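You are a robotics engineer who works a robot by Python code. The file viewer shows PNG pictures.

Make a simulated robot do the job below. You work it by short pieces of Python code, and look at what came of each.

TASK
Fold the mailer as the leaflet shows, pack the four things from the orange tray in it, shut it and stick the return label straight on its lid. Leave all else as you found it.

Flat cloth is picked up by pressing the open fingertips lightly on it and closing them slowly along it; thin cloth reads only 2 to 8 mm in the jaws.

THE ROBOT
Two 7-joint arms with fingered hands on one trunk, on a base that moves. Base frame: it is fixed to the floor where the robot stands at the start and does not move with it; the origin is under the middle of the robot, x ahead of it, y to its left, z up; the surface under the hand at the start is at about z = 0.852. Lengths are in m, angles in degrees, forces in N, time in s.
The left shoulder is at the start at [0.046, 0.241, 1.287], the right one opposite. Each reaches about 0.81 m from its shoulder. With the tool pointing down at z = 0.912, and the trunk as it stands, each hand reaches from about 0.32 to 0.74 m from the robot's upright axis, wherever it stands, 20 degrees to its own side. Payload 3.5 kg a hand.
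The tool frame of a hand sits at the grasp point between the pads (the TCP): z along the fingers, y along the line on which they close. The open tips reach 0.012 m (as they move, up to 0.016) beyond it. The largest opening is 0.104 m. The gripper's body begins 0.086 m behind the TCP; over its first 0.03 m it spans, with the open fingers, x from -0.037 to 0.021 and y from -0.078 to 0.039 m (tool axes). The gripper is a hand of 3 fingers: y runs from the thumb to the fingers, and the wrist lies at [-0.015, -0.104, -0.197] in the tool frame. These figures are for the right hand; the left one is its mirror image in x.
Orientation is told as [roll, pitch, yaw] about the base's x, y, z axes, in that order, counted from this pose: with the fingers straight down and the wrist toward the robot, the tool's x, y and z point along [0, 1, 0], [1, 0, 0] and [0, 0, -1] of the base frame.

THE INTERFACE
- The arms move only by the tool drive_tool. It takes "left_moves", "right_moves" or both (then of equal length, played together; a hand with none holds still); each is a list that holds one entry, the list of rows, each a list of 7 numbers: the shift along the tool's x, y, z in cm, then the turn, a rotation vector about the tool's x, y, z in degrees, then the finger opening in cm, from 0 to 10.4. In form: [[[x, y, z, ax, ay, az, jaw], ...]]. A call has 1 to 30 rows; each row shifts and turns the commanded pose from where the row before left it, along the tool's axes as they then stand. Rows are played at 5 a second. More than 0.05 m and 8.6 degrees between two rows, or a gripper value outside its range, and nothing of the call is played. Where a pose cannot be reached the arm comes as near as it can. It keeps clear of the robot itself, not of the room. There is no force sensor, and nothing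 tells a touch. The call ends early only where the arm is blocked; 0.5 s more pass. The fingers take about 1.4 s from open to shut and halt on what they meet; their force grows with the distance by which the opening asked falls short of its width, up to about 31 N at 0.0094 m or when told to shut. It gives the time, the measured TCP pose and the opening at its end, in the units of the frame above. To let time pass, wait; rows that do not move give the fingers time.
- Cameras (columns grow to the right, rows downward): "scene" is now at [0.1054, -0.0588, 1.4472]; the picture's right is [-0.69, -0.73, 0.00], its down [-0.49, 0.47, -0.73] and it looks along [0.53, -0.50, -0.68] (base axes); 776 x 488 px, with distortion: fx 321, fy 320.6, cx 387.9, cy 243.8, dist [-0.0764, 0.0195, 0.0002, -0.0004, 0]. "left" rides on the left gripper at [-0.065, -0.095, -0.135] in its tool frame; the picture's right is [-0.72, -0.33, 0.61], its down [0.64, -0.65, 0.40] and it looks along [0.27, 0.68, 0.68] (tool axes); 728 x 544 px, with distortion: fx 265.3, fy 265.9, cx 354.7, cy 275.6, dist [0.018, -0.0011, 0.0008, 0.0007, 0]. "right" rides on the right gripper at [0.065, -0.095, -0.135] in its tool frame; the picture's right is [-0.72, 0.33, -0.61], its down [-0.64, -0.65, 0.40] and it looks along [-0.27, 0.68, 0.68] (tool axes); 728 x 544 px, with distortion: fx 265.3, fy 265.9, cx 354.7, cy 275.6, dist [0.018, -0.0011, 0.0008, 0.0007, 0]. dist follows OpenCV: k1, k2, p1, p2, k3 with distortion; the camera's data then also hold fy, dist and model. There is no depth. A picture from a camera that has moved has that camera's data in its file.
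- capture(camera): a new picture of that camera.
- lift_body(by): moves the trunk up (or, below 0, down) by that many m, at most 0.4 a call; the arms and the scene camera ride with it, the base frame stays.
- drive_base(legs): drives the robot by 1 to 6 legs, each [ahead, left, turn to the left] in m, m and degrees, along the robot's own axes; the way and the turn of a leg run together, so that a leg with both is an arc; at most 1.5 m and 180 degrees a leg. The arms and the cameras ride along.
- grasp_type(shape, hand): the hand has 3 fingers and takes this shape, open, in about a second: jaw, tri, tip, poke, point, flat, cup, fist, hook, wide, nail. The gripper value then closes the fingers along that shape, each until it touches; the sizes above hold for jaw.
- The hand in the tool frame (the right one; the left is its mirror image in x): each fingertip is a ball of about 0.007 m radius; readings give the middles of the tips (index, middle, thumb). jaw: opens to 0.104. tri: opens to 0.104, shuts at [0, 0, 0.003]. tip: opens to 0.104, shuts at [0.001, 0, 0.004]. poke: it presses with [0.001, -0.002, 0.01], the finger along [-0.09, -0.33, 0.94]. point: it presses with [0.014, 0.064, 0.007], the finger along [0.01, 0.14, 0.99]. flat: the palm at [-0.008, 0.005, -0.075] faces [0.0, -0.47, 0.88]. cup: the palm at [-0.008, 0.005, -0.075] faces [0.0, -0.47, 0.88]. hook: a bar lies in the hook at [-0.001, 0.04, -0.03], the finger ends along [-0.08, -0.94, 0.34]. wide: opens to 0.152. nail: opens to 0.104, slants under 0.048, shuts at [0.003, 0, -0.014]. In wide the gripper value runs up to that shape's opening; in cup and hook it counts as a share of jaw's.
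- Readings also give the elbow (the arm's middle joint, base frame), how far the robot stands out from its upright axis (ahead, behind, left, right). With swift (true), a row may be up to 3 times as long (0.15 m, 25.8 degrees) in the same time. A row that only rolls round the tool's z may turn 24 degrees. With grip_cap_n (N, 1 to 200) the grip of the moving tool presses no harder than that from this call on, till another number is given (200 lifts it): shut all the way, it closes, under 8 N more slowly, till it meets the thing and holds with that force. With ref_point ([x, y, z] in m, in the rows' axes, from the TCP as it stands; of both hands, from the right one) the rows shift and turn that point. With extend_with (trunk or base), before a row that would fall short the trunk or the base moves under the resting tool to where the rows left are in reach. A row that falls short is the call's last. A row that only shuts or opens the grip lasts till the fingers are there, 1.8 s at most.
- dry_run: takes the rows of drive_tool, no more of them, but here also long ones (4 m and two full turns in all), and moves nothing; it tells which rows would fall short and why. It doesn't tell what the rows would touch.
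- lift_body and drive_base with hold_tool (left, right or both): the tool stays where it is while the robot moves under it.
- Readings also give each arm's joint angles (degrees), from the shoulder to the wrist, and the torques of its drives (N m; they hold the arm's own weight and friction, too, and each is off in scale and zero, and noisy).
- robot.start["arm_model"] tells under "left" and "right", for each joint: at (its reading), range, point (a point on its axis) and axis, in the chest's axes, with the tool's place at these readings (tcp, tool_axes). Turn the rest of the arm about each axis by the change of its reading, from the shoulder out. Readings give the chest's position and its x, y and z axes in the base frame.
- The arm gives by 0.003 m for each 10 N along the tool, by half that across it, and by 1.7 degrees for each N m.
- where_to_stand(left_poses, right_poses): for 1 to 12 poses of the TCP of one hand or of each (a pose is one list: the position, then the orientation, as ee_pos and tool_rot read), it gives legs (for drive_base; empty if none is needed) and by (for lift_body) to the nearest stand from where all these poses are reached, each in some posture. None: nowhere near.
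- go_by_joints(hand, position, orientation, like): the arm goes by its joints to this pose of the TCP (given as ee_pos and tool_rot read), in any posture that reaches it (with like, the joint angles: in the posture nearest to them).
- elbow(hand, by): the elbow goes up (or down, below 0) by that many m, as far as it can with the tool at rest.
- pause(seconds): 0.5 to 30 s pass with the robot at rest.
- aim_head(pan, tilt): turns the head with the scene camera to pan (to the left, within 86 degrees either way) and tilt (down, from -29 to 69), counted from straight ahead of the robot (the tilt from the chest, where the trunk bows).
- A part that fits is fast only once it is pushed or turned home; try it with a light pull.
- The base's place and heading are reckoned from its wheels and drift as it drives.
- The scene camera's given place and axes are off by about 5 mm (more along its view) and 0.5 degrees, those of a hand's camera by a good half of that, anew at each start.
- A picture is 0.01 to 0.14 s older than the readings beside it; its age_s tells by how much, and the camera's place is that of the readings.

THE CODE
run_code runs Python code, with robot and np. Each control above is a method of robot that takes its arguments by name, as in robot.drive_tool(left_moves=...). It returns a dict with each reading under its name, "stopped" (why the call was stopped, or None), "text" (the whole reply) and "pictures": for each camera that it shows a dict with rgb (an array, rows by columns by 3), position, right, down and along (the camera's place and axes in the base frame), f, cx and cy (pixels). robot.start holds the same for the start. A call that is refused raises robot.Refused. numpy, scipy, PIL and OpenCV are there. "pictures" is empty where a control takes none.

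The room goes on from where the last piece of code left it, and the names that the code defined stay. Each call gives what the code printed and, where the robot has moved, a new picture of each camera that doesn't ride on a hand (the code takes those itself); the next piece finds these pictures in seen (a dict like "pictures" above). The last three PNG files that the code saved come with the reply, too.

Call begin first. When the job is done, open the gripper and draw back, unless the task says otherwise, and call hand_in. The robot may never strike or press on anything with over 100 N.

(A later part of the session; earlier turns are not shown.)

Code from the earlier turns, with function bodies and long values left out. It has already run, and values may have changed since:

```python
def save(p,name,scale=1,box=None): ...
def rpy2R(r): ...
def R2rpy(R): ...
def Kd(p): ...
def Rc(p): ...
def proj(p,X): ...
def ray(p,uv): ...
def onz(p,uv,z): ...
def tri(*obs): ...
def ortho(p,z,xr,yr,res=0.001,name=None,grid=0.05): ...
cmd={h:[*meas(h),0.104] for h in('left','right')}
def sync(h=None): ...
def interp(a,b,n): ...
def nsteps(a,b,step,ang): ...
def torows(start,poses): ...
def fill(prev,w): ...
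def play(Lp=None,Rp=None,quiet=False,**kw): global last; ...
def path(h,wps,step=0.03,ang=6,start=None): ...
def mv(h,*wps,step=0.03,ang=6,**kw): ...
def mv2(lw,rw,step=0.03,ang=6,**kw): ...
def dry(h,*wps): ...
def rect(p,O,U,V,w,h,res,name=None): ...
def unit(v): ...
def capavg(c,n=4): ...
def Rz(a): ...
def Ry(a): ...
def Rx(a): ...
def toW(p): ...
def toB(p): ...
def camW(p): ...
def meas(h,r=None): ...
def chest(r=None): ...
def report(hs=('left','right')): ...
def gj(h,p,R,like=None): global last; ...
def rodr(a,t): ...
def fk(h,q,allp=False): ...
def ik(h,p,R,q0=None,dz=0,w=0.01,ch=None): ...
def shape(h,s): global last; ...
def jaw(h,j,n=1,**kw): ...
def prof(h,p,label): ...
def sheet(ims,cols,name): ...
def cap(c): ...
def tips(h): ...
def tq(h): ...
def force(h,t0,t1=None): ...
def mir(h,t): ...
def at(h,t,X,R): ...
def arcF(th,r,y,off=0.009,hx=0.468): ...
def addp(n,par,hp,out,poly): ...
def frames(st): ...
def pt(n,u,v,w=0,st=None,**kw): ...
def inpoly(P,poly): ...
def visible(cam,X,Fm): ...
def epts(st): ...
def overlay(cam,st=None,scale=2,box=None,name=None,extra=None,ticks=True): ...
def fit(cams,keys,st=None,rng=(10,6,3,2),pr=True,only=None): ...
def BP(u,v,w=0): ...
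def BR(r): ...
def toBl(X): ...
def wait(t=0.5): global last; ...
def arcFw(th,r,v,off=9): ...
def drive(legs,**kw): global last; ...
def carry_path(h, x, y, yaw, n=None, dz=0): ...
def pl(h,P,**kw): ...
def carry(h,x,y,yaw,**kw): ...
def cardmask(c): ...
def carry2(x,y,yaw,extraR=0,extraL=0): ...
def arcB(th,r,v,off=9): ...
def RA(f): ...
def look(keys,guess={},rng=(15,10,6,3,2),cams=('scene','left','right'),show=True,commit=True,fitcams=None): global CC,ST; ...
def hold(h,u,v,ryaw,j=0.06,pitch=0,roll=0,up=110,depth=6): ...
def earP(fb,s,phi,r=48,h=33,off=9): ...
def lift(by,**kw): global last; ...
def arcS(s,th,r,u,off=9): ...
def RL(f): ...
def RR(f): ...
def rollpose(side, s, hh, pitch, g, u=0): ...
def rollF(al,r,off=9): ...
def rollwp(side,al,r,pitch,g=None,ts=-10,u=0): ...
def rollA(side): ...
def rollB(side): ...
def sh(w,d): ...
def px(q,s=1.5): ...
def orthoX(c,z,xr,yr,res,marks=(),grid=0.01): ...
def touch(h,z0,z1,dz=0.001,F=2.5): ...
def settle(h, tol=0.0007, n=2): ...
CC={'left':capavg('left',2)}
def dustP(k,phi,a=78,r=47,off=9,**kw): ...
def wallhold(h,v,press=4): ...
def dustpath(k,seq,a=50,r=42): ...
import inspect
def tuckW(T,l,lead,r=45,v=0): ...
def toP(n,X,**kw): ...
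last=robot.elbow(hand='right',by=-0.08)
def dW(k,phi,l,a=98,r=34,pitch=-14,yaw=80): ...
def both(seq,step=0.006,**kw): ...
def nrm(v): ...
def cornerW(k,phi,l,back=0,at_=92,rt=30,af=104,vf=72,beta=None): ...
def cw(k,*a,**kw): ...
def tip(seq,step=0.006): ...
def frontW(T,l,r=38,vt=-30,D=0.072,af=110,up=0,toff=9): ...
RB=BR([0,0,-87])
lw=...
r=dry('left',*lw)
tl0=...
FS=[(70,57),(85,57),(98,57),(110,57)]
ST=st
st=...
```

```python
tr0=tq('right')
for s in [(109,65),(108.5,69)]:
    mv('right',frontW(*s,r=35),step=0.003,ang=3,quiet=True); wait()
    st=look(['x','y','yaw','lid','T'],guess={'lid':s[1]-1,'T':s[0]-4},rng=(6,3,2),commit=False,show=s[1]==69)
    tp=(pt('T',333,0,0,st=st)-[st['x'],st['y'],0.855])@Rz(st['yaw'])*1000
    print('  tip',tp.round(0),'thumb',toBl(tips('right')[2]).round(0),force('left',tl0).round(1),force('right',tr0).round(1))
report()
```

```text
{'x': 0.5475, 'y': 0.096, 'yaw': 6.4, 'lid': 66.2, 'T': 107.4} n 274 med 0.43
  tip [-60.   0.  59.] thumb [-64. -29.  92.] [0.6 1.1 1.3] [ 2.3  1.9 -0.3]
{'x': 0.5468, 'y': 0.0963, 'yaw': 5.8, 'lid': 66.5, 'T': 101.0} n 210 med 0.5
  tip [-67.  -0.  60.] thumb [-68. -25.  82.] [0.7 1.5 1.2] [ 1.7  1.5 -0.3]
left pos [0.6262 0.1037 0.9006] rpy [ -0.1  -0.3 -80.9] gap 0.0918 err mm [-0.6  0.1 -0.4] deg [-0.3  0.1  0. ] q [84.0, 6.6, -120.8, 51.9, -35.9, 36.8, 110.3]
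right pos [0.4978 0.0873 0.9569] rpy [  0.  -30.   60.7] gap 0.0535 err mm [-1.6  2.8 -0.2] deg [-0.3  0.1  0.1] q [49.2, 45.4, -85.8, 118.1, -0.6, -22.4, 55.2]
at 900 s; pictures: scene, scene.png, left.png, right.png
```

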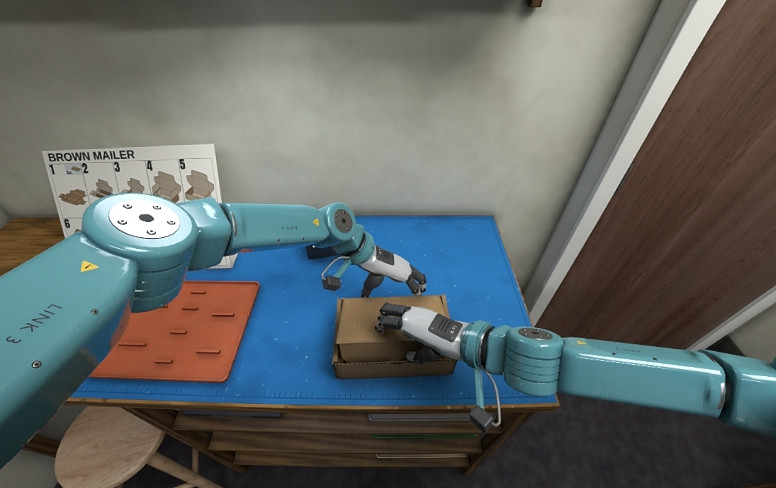

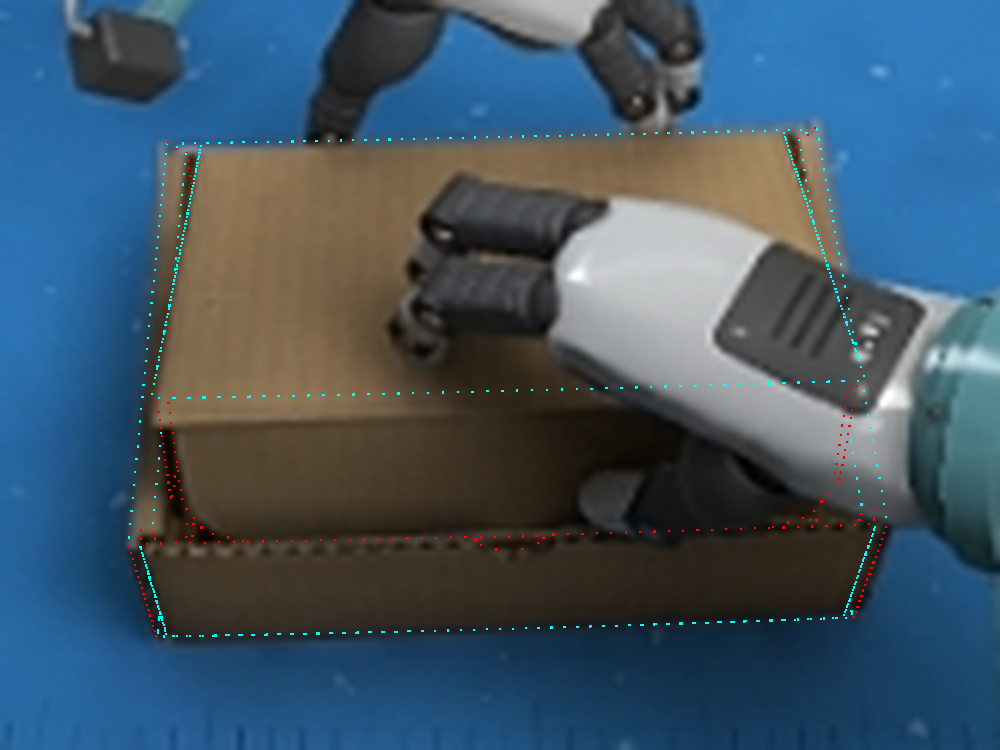

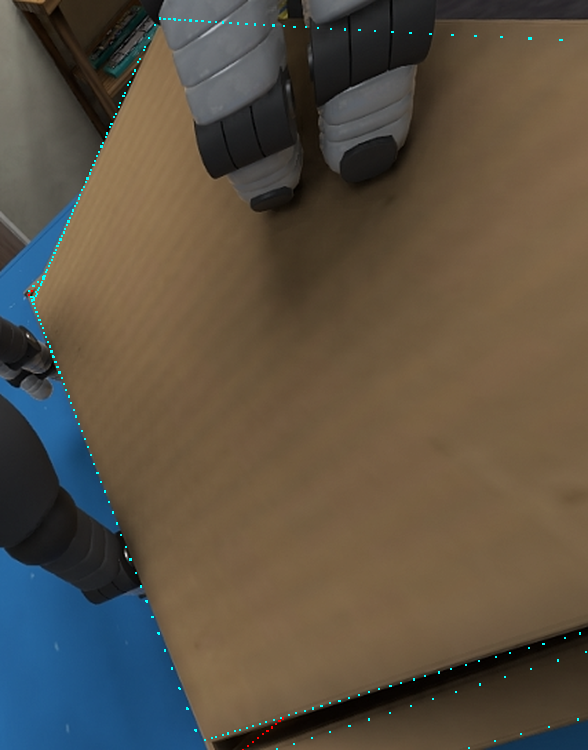

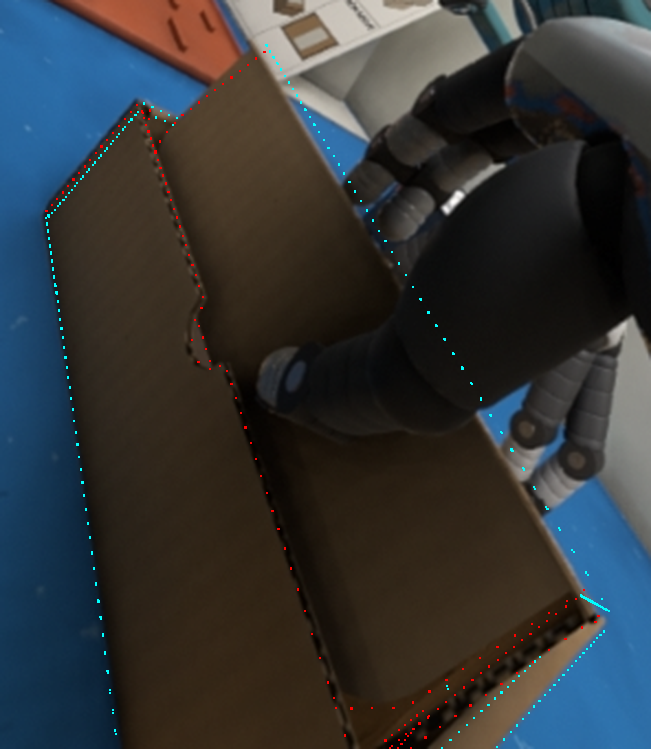

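```python
ST.update(lid=70,T=104)
print(toP('lid',tips('right')[:2]).round(0))
def pressW(l,pitch,yaw=55,a=112,v=16,off=9):
    R=BR([0,pitch,yaw]); Rl,_=frames({**ST,'lid':l})['lid']; nh=Rl[:,2]
    d=max((R@[o,0,0])@nh for o in(0.0065,-0.0105))
    return at('right',[0,0.0355,0.0035],pt('lid',137+a,v,-off,lid=l)-nh*d,R)
PS=[(70,-28),(71,-14),(76,-2),(81,6),(86,8)]
WP=[pressW(*s) for s in PS]
print(toBl(cmd['right'][0]).round(0),[ (toBl(w[0]).round(0).tolist(),toBl(w[0]+w[1]@[0,-0.0365,0.003]).round(0).tolist()) for w in WP])
r=dry('right',*WP)
if 'every row' in r['text']:
    mv('right',*WP,step=0.004,ang=3); wait()
    st=look(['x','y','yaw','lid'],guess={'lid':86,'T':92},rng=(6,3,2),commit=False)
    print(toP('lid',tips('right')[:2],**st).round(0))
```

```text
[[253.  26.  -9.]
 [240.  15. -13.]]
[-48.  -6. 102.] [([-51.0, -11.0, 103.0], [-69.0, -36.0, 83.0]), ([-53.0, -13.0, 109.0], [-73.0, -41.0, 97.0]), ([-57.0, -13.0, 107.0], [-78.0, -43.0, 103.0]), ([-60.0, -13.0, 102.0], [-81.0, -43.0, 103.0]), ([-62.0, -12.0, 93.0], [-83.0, -42.0, 95.0])]
every row is in reach
right fingertips at the last pose, as now bent (base frame): [[0.235, -0.487, 0.94], [0.242, -0.502, 0.94], [0.179, -0.527, 0.951]]
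right pos [0.4856 0.0772 0.9484] rpy [-0.2  8.2 61.2] gap 0.057 err mm [-1.4  0.7  0.1] deg [-0.3 -0.1 -0.2] q [85.2, 27.4, -108.3, 112.5, 54.2, -49.4, 41.5]
{'x': 0.5472, 'y': 0.0957, 'yaw': 6.5, 'lid': 74.3} n 174 med 0.37
[[254.  20.  16.]
 [242.  10.  11.]]
at 909 s; pictures: scene, scene.png, left.png, right.png
```

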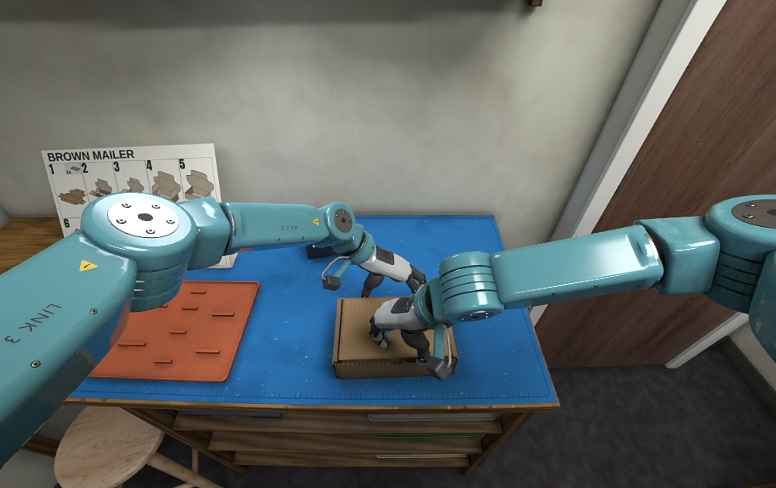

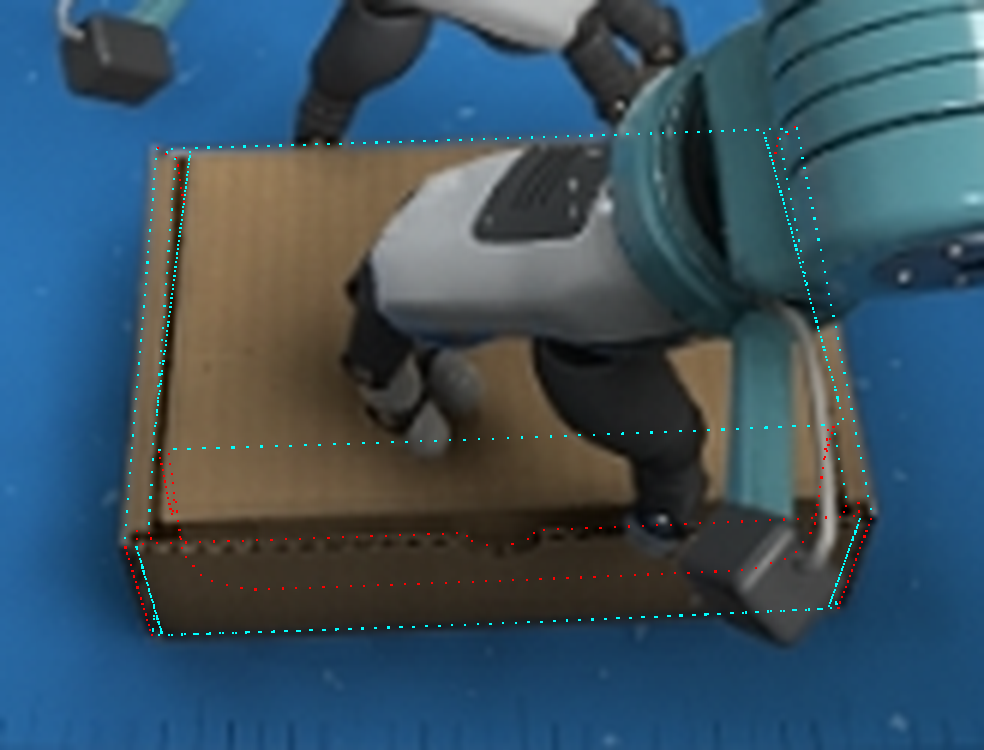

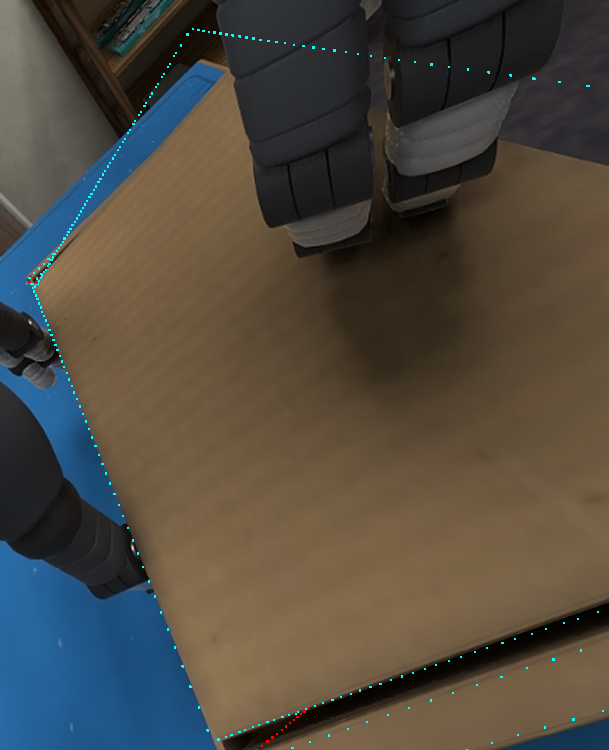

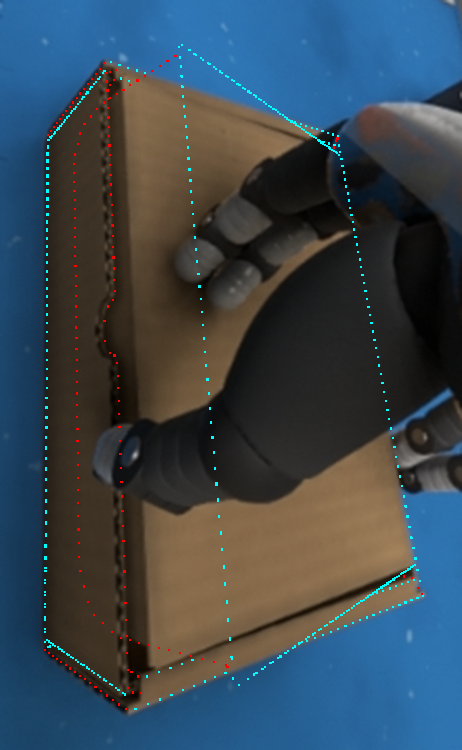

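```python
ST.update(lid=86,T=92)
wait(); tr0=tq('right')
for i in range(10):
    mv('right',(cmd['right'][0]-[0,0,0.0015],),quiet=True); wait()
    f=force('right',tr0); print(i,toBl(tips('right')[:2])[:,2].round(1),(meas('right')[0]-cmd['right'][0]).round(4),f.round(1))
    if f[2]>8: break
look([],guess={'lid':91,'T':89})
```

```text
0 [83.7 84.2] [-0.0014  0.001   0.0004] [ 0.4  0.4 -1. ]
1 [81.8 82.2] [-0.0016  0.0001 -0.0001] [-0.7 -0.4  1.4]
2 [78.3 79.8] [-0.0015  0.0002 -0.001 ] [-0.6 -1.   1.9]
3 [75.8 77.3] [-0.001   0.0004 -0.002 ] [-0.  -0.  -0.5]
4 [76.5 77. ] [ 0.0007  0.0014 -0.0008] [-0.1 -0.4  0.7]
5 [75.  76.4] [-0.0014  0.0006  0.0001] [1.  0.2 2.3]
6 [73.4 74.7] [-0.0017  0.0002 -0.0001] [0.8 0.1 2. ]
7 [71.3 72.6] [-0.0014  0.0015 -0.0007] [ 0.5 -0.5  1.8]
8 [71.7 71.6] [-0.0014  0.0015  0.001 ] [-0.8 -1.   6.2]
9 [71.7 72.4] [-0.0006  0.0014  0.0027] [-0.5 -2.4 11.8]
at 929 s; pictures: scene, scene.png, left.png, right.png
```

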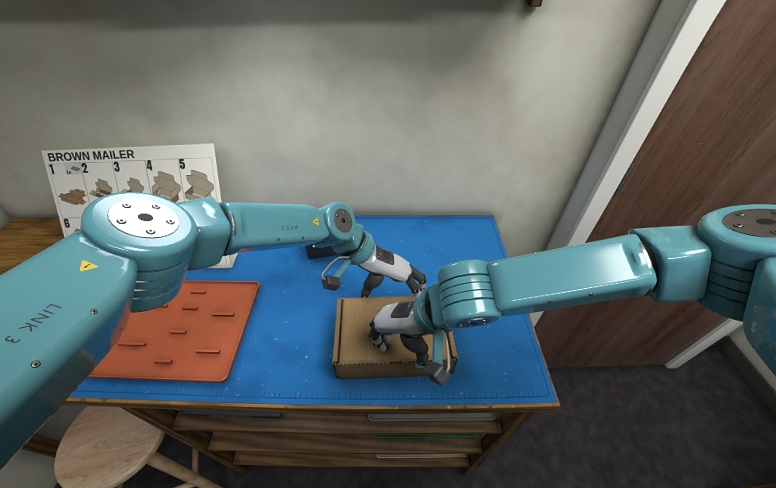

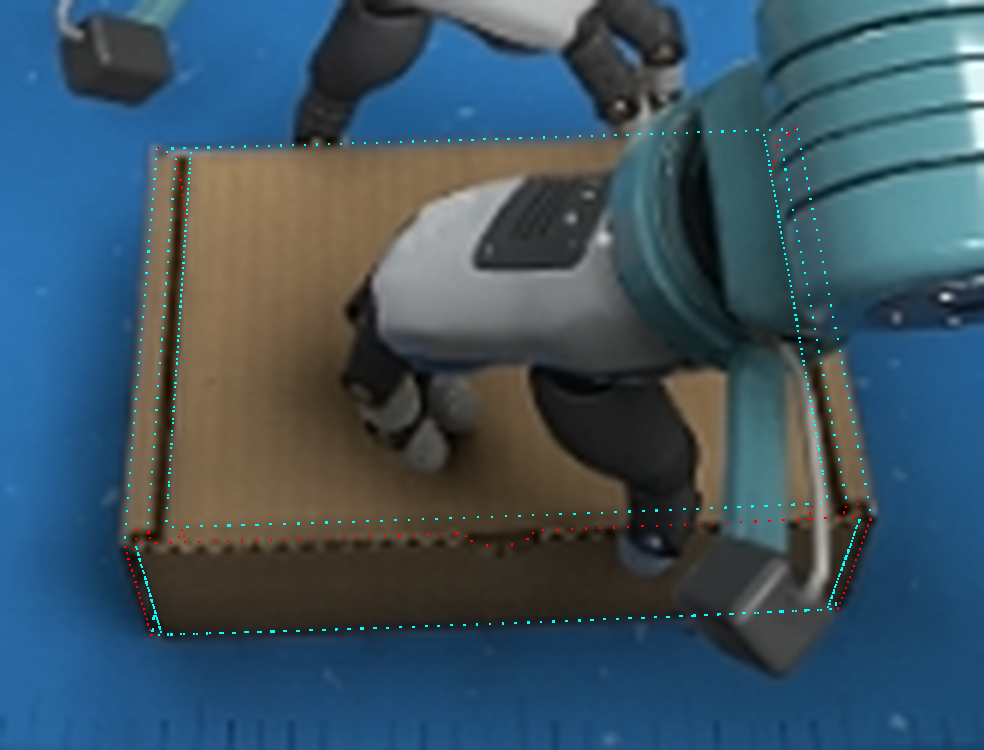

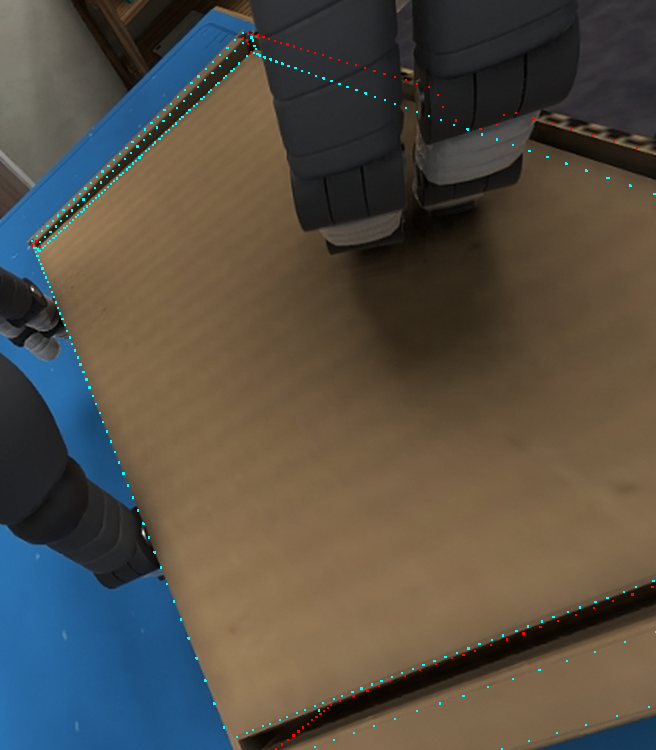

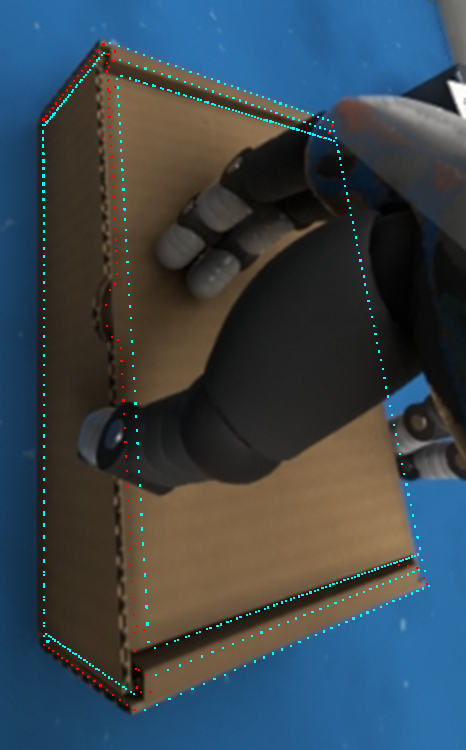

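```python
wait(8)
z0=cmd['right'][0].copy()
for d in (0.005,0.012):
    mv('right',(z0+[0,0,d],),step=0.0015,quiet=True); wait()
    print(d,toBl(tips('right')[:2])[:,2].round(1),force('right',tr0).round(1))
look([],guess={'lid':91,'T':89})
```

```text
0.005 [73.3 73.4] [-0.1 -0.7  0.9]
0.012 [80.3 80.2] [ 0.  -0.2 -0. ]
at 947 s; pictures: scene, scene.png, left.png, right.png
```

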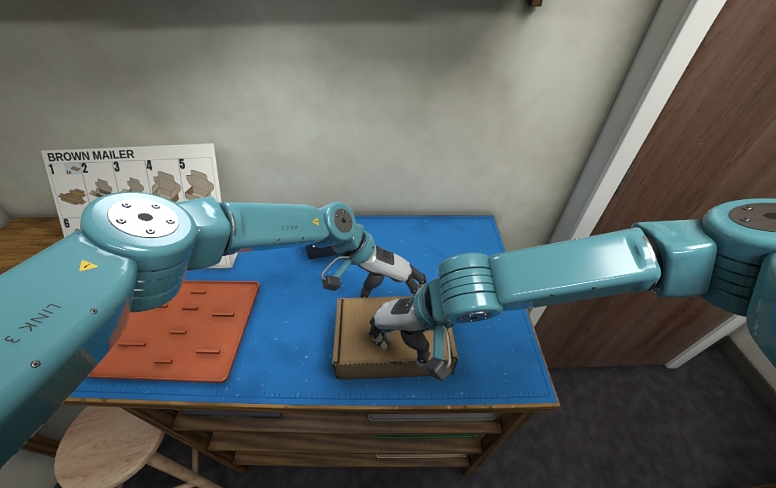

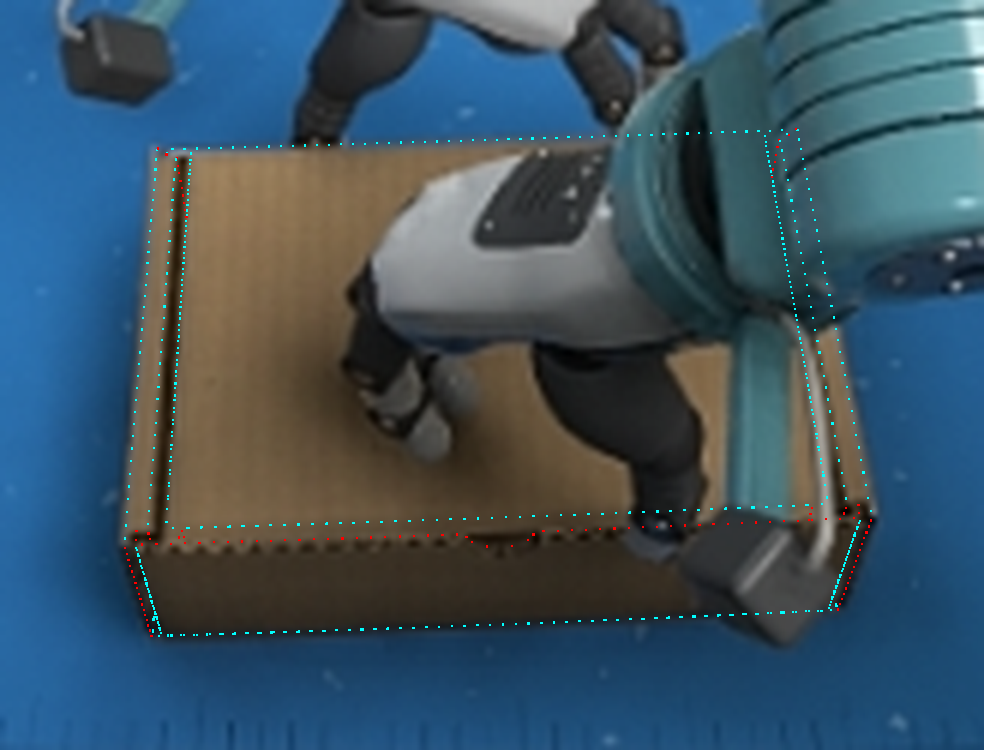

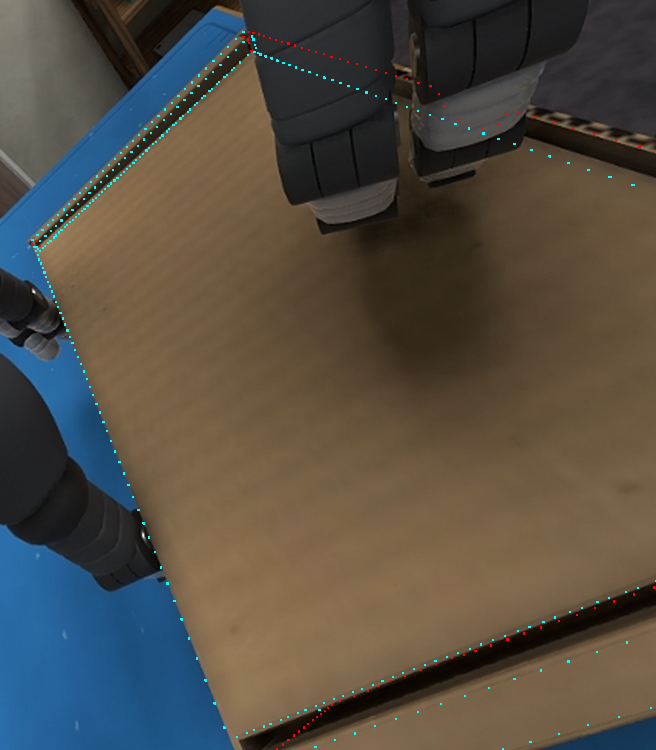

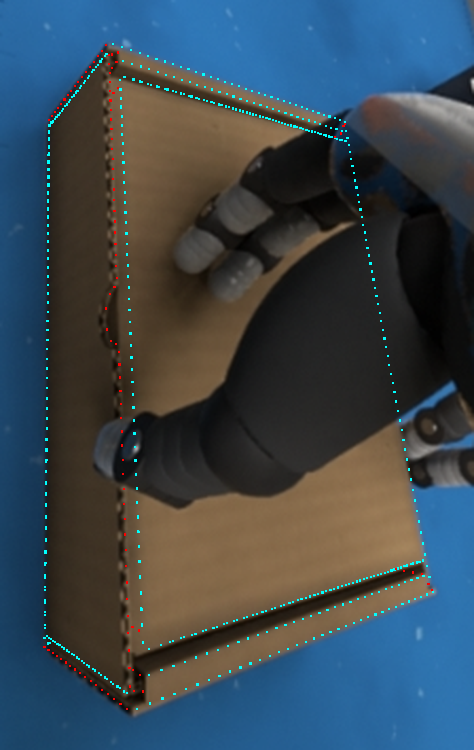

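```python
mv('right',(cmd['right'][0]+[0,0,0.04],),step=0.015,quiet=True)
mv('right',(BP(-50,-200,170),BR([0,-10,55])),quiet=True); wait()
a=capavg('left',2); wait(20); b=capavg('left',2)
from PIL import Image
A_=a['rgb'].astype(float);B_=b['rgb'].astype(float)
Image.fromarray(np.clip(np.hstack([B_*1.3,128+4*(B_-A_)]),0,255).astype(np.uint8)).save('d.png')
mv('left',sh(cmd['left'],[8,0,0]),sh(cmd['left'],[10,0,80]),step=0.015,quiet=True)
mv('left',(BP(40,170,160),BR([0,-10,-50])),quiet=True); wait()
look(['x','y','yaw'],guess={'lid':91.5,'T':88,'dL':88,'dR':88},rng=(6,3,2),show=False)
save(CC['scene'],'s.png',2); save(CC['left'],'l.png',1.5)
report()
```

```text
{'x': 0.5474, 'y': 0.0964, 'yaw': 6.6} n 392 med 0.46
left pos [0.5686 0.2695 1.0152] rpy [  0.1  -9.9 -43.6] gap 0.0994 err mm [1.1 0.4 0.2] deg [ 0.1  0.  -0. ] q [24.2, 20.7, -8.8, 112.3, -131.2, 84.4, 157.7]
right pos [ 0.5201 -0.1063  1.0254] rpy [-0.1 -9.7 61.3] gap 0.057 err mm [0.6 2.4 0.4] deg [-0.3  0.1 -0.1] q [94.7, 73.2, -111.6, 123.8, 86.0, -26.4, -10.2]
at 979 s; pictures: scene, d.png, s.png, l.png
```

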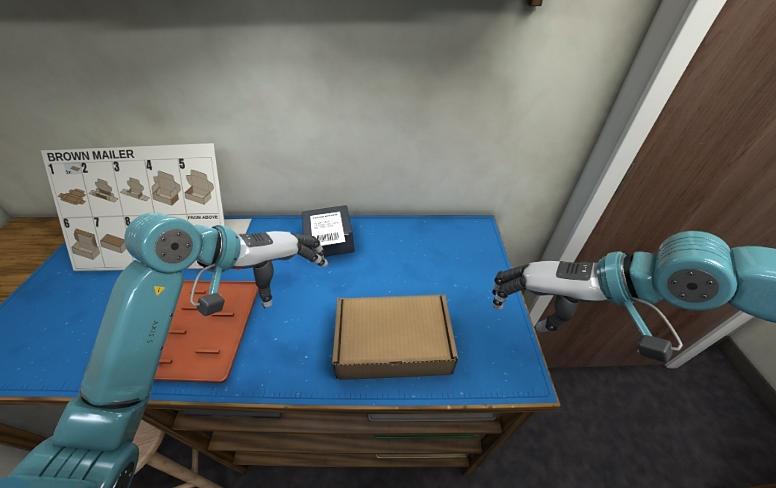

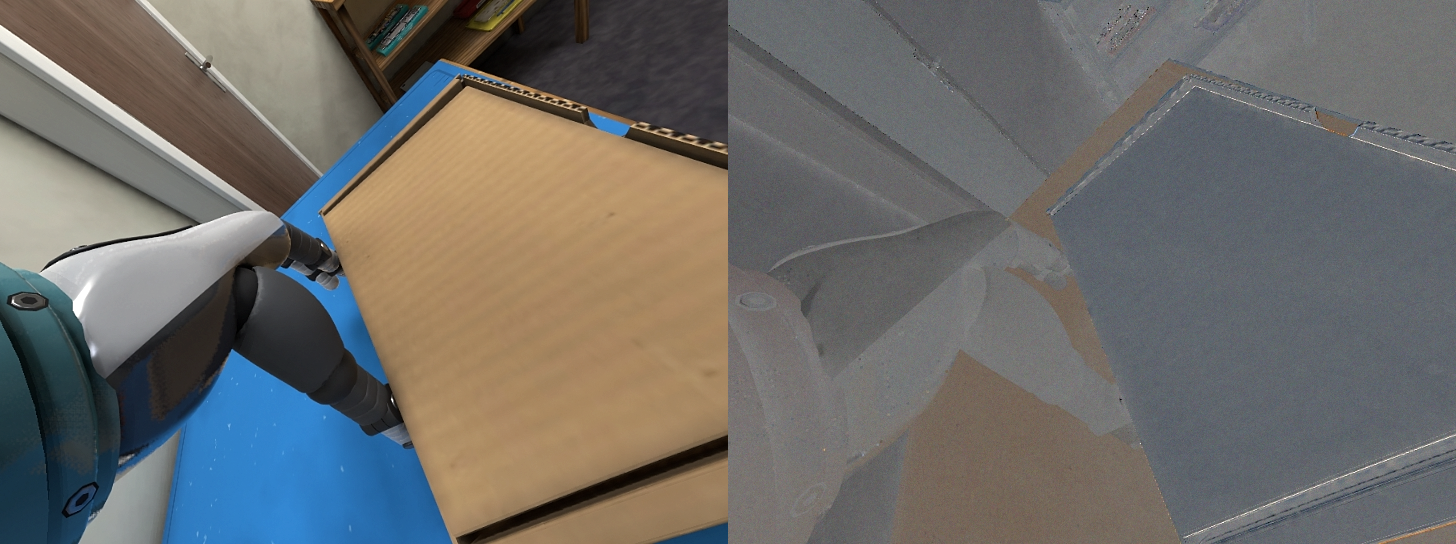

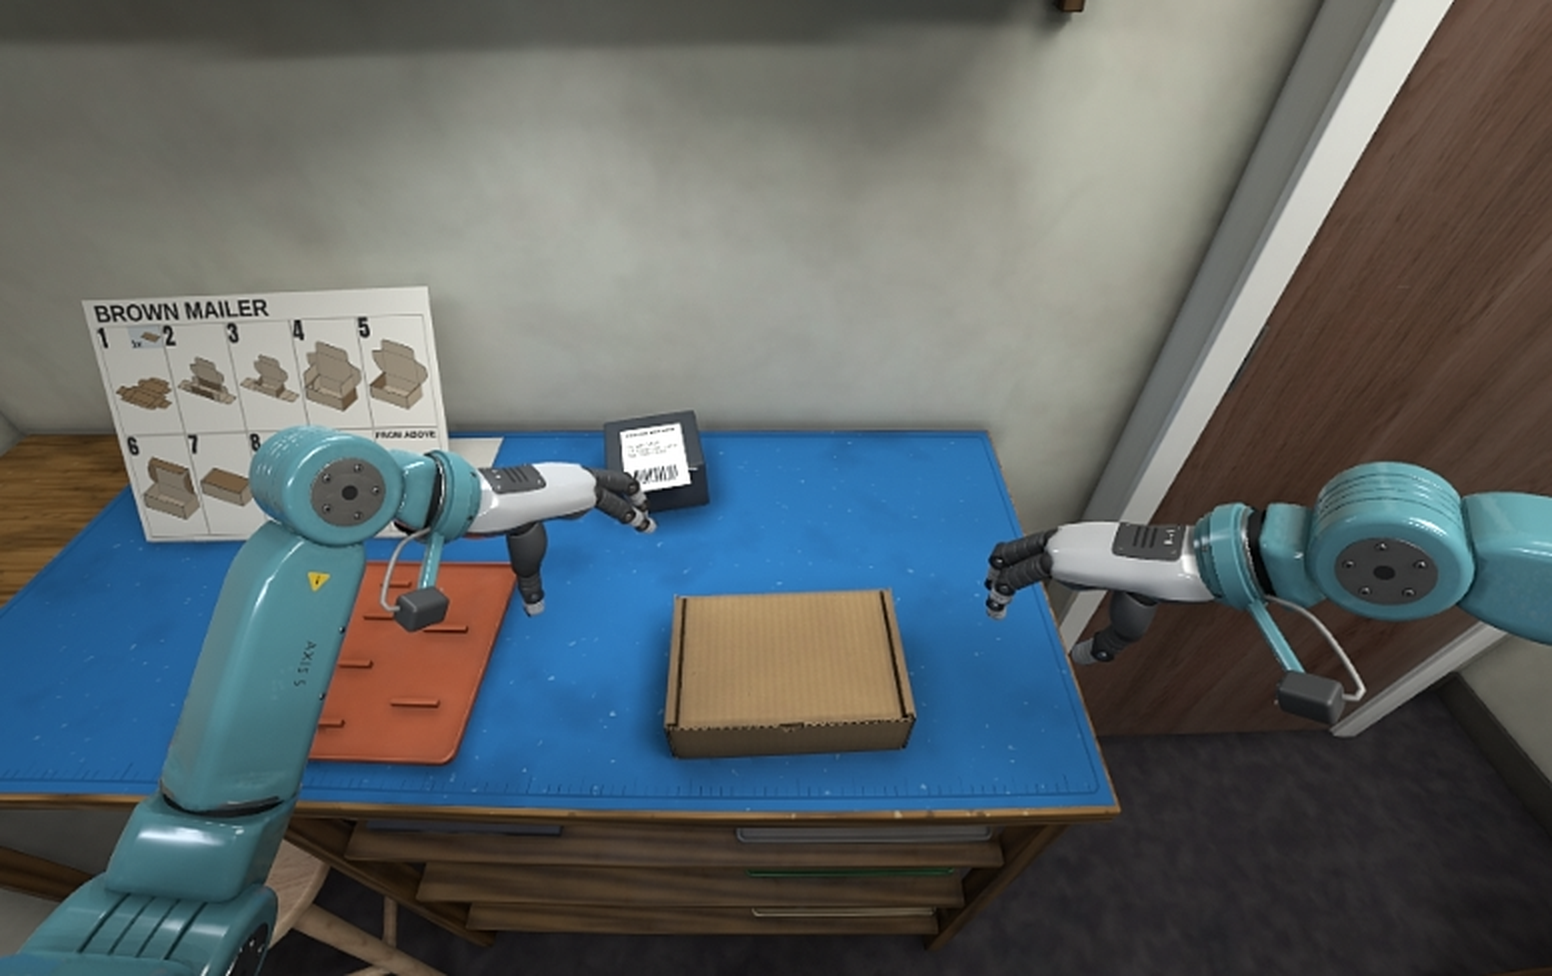

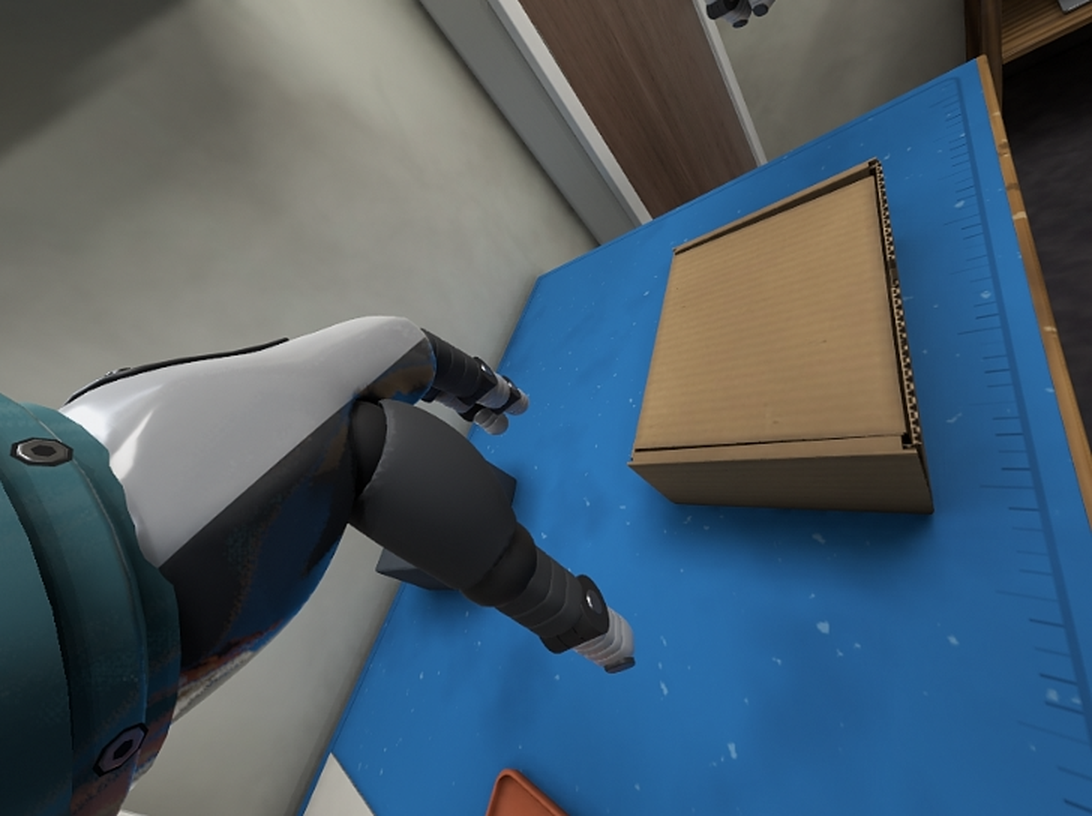

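```python
mv('left',(np.array([0.53,0.27,1.08]),rpy2R([0,-25,-30]),0.0),quiet=True)
p=np.array([0.56,0.27,1.08]); R=rpy2R([0,-35,-20])
print(ik('left',p,R,q0=np.array([45,20,-70,110,0,-60,50])))
gj('left',p,R,like=[45,30,-70,115,10,-50,50])
wait()
c=capavg('left',3); save(c,'l.png',1.5)
s=capavg('scene',3); save(s,'s.png',8,(285,195,375,275))
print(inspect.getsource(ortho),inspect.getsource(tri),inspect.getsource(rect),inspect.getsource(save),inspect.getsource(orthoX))
```

```text
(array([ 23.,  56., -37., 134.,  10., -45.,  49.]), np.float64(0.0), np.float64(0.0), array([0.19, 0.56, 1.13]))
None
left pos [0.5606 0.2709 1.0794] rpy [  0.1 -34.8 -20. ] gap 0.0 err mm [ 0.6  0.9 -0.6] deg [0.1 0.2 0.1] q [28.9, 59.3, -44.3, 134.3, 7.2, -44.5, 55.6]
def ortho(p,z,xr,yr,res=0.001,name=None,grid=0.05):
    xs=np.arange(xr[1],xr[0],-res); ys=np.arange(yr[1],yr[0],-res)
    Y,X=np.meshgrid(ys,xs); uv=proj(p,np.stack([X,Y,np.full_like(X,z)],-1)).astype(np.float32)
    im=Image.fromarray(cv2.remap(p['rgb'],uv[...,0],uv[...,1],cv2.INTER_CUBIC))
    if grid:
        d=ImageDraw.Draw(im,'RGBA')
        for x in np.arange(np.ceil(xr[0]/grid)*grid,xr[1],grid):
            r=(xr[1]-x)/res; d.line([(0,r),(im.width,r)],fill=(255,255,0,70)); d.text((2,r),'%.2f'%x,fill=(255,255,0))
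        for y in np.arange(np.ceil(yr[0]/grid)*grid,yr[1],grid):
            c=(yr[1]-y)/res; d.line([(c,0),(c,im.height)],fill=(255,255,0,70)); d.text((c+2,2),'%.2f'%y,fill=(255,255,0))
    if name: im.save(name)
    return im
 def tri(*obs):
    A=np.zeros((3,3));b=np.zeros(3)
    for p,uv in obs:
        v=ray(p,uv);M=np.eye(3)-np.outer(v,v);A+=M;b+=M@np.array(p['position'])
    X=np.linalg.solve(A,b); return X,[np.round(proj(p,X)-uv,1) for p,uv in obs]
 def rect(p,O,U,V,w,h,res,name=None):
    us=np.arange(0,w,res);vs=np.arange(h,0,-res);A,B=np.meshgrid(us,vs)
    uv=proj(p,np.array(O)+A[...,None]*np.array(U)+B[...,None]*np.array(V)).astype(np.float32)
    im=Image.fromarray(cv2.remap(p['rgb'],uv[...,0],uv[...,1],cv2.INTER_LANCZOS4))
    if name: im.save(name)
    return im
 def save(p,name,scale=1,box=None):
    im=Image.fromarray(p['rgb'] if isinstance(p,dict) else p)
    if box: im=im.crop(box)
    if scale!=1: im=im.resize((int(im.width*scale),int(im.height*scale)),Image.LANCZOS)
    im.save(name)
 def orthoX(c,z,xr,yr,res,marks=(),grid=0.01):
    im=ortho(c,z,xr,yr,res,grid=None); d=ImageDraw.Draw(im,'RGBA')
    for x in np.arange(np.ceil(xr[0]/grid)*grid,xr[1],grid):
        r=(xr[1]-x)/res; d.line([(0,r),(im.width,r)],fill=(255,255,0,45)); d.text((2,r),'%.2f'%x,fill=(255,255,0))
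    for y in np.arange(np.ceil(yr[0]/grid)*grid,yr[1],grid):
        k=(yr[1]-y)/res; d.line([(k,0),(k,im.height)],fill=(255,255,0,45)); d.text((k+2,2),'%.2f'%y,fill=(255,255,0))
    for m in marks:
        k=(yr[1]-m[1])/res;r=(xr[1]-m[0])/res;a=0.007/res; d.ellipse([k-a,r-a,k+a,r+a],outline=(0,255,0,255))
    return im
at 985 s; pictures: scene, l.png, s.png
```

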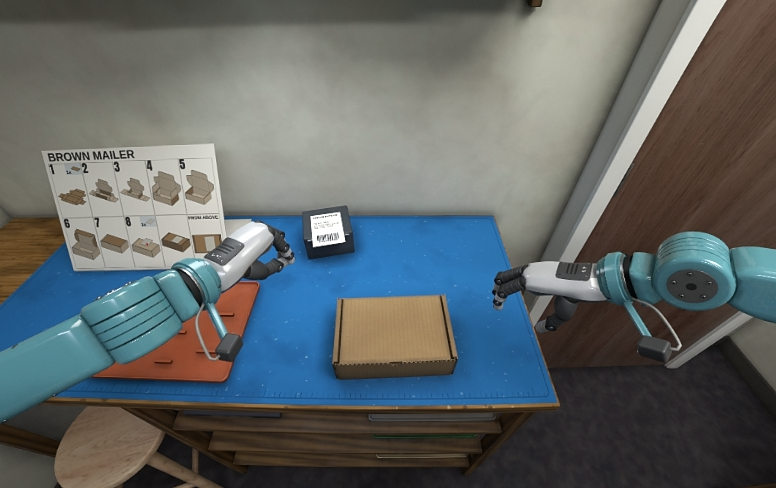

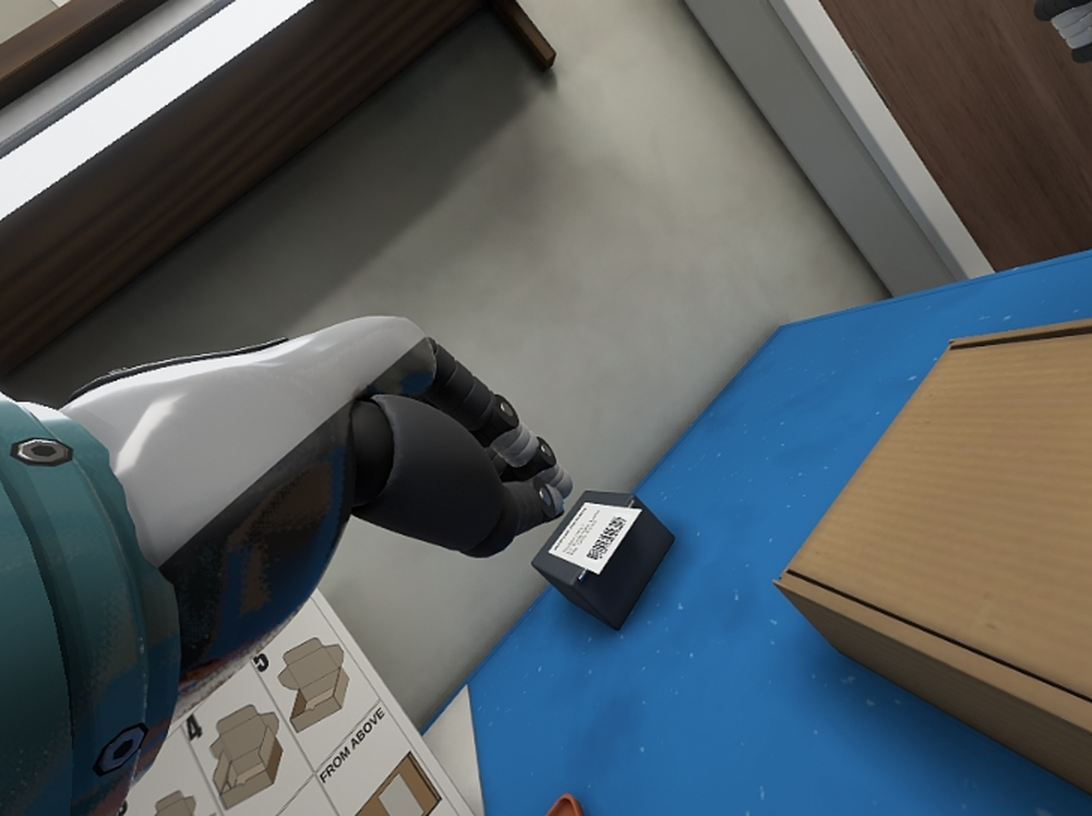

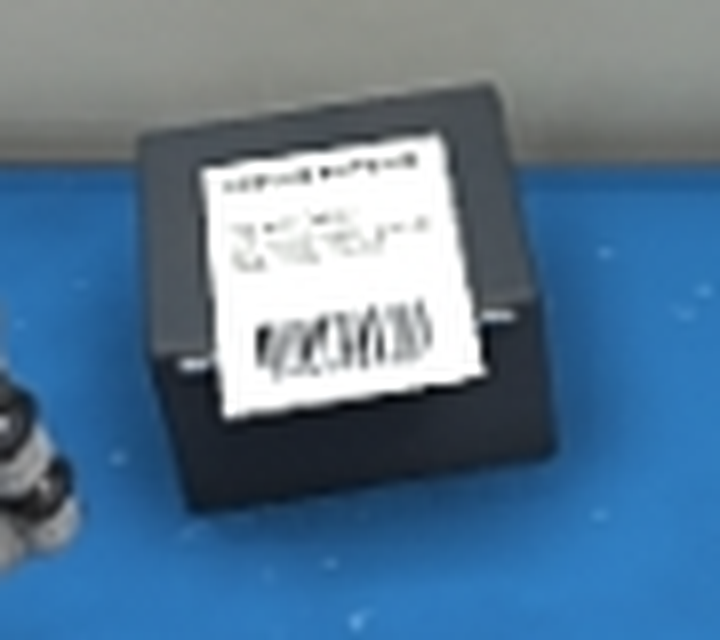

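```python
sp=np.array([(223,418),(486,375),(440,133),(202,168)])/8+[285,195]-0.5
lp=np.array([(598,575),(642,509),(584,503),(549,553)])/1.5-0.33
LC=[]
for a,b in zip(sp,lp):
    X,e=tri((s,a),(c,b)); LC.append(X); print(X.round(4),e)
LC=np.array(LC); print(np.linalg.norm(LC-np.roll(LC,-1,0),axis=1))
V1=(s,c)
w=(np.array([0.70,0.33,1.02]),rpy2R([0,-35,-5]))
r=dry('left',w)
if 'every row' in r['text']:
    mv('left',w); wait(); c2=capavg('left',3); save(c2,'l.png',1.5)
```

```text
[0.7389 0.2969 0.9267] [array([-0.4, -0.3]), array([ 0.9, -0.1])]
[0.761  0.2224 0.9276] [array([-0.2, -0.2]), array([0.5, 0. ])]
[0.8733 0.2577 0.9267] [array([-0.5, -0.4]), array([ 0.8, -0.1])]
[0.8501 0.3307 0.9259] [array([-0.1, -0.1]), array([ 0.2, -0. ])]
[0.0776 0.1177 0.0766 0.1162]
every row is in reach
left fingertips at the last pose, as now bent (base frame): [[0.52, -0.4, 1.018], [0.527, -0.386, 1.018], [0.519, -0.391, 1.017]]
left pos [0.6979 0.3298 1.0196] rpy [ -0.3 -35.2  -4.9] gap 0.0 err mm [-2.1 -0.2 -0.4] deg [-0.3 -0.2 -0.1] q [36.4, 41.1, -44.5, 99.9, 0.4, -38.3, 54.1]
at 987 s; pictures: scene, l.png
```

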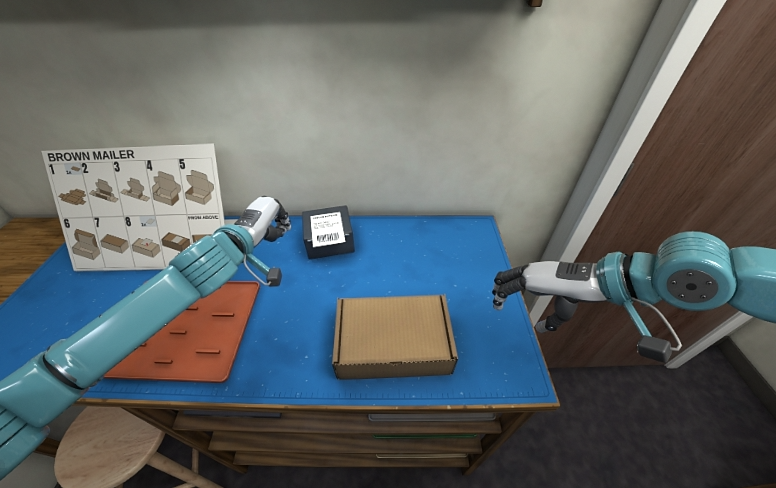

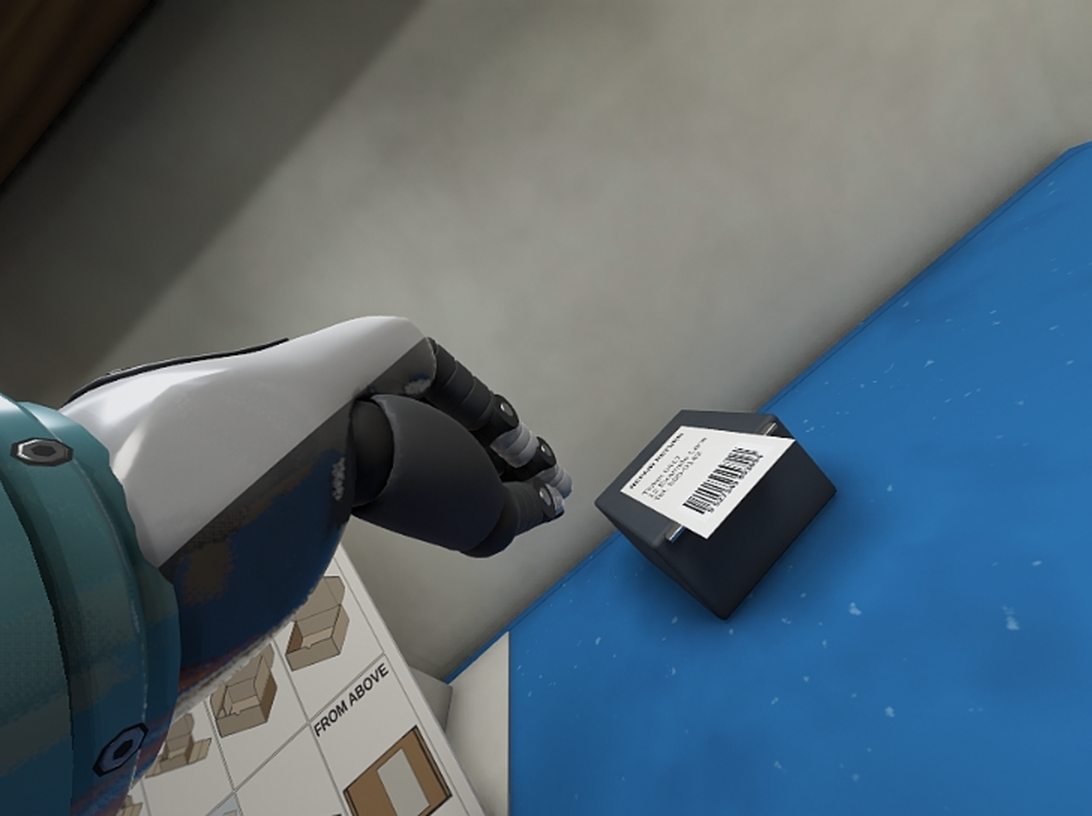

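```python
i1=orthoX(c2,0.927,(0.72,0.90),(0.19,0.37),0.0003); i2=orthoX(s,0.927,(0.72,0.90),(0.19,0.37),0.0003)
im=Image.new('RGB',(1200,600)); im.paste(i1,(0,0)); im.paste(i2,(600,0)); im.save('o.png')
save(c2,'l.png',5,(380,255,580,425))
w=(np.array([0.60,0.40,1.06]),rpy2R([0,-35,62]))
r=dry('left',(np.array([0.60,0.33,1.06]),rpy2R([0,-35,20])),w)
print(ik('left',*w,q0=np.array(last['left_joint angles'])))
```

```text
every row is in reach
left fingertips at the last pose, as now bent (base frame): [[0.473, -0.286, 1.058], [0.463, -0.273, 1.058], [0.464, -0.283, 1.057]]
(array([ 24.,  -2., -19., 105., -64., -92.,  54.]), np.float64(0.0), np.float64(0.0), array([0.26, 0.3 , 1.03]))
at 987 s; pictures: scene, o.png, l.png
```

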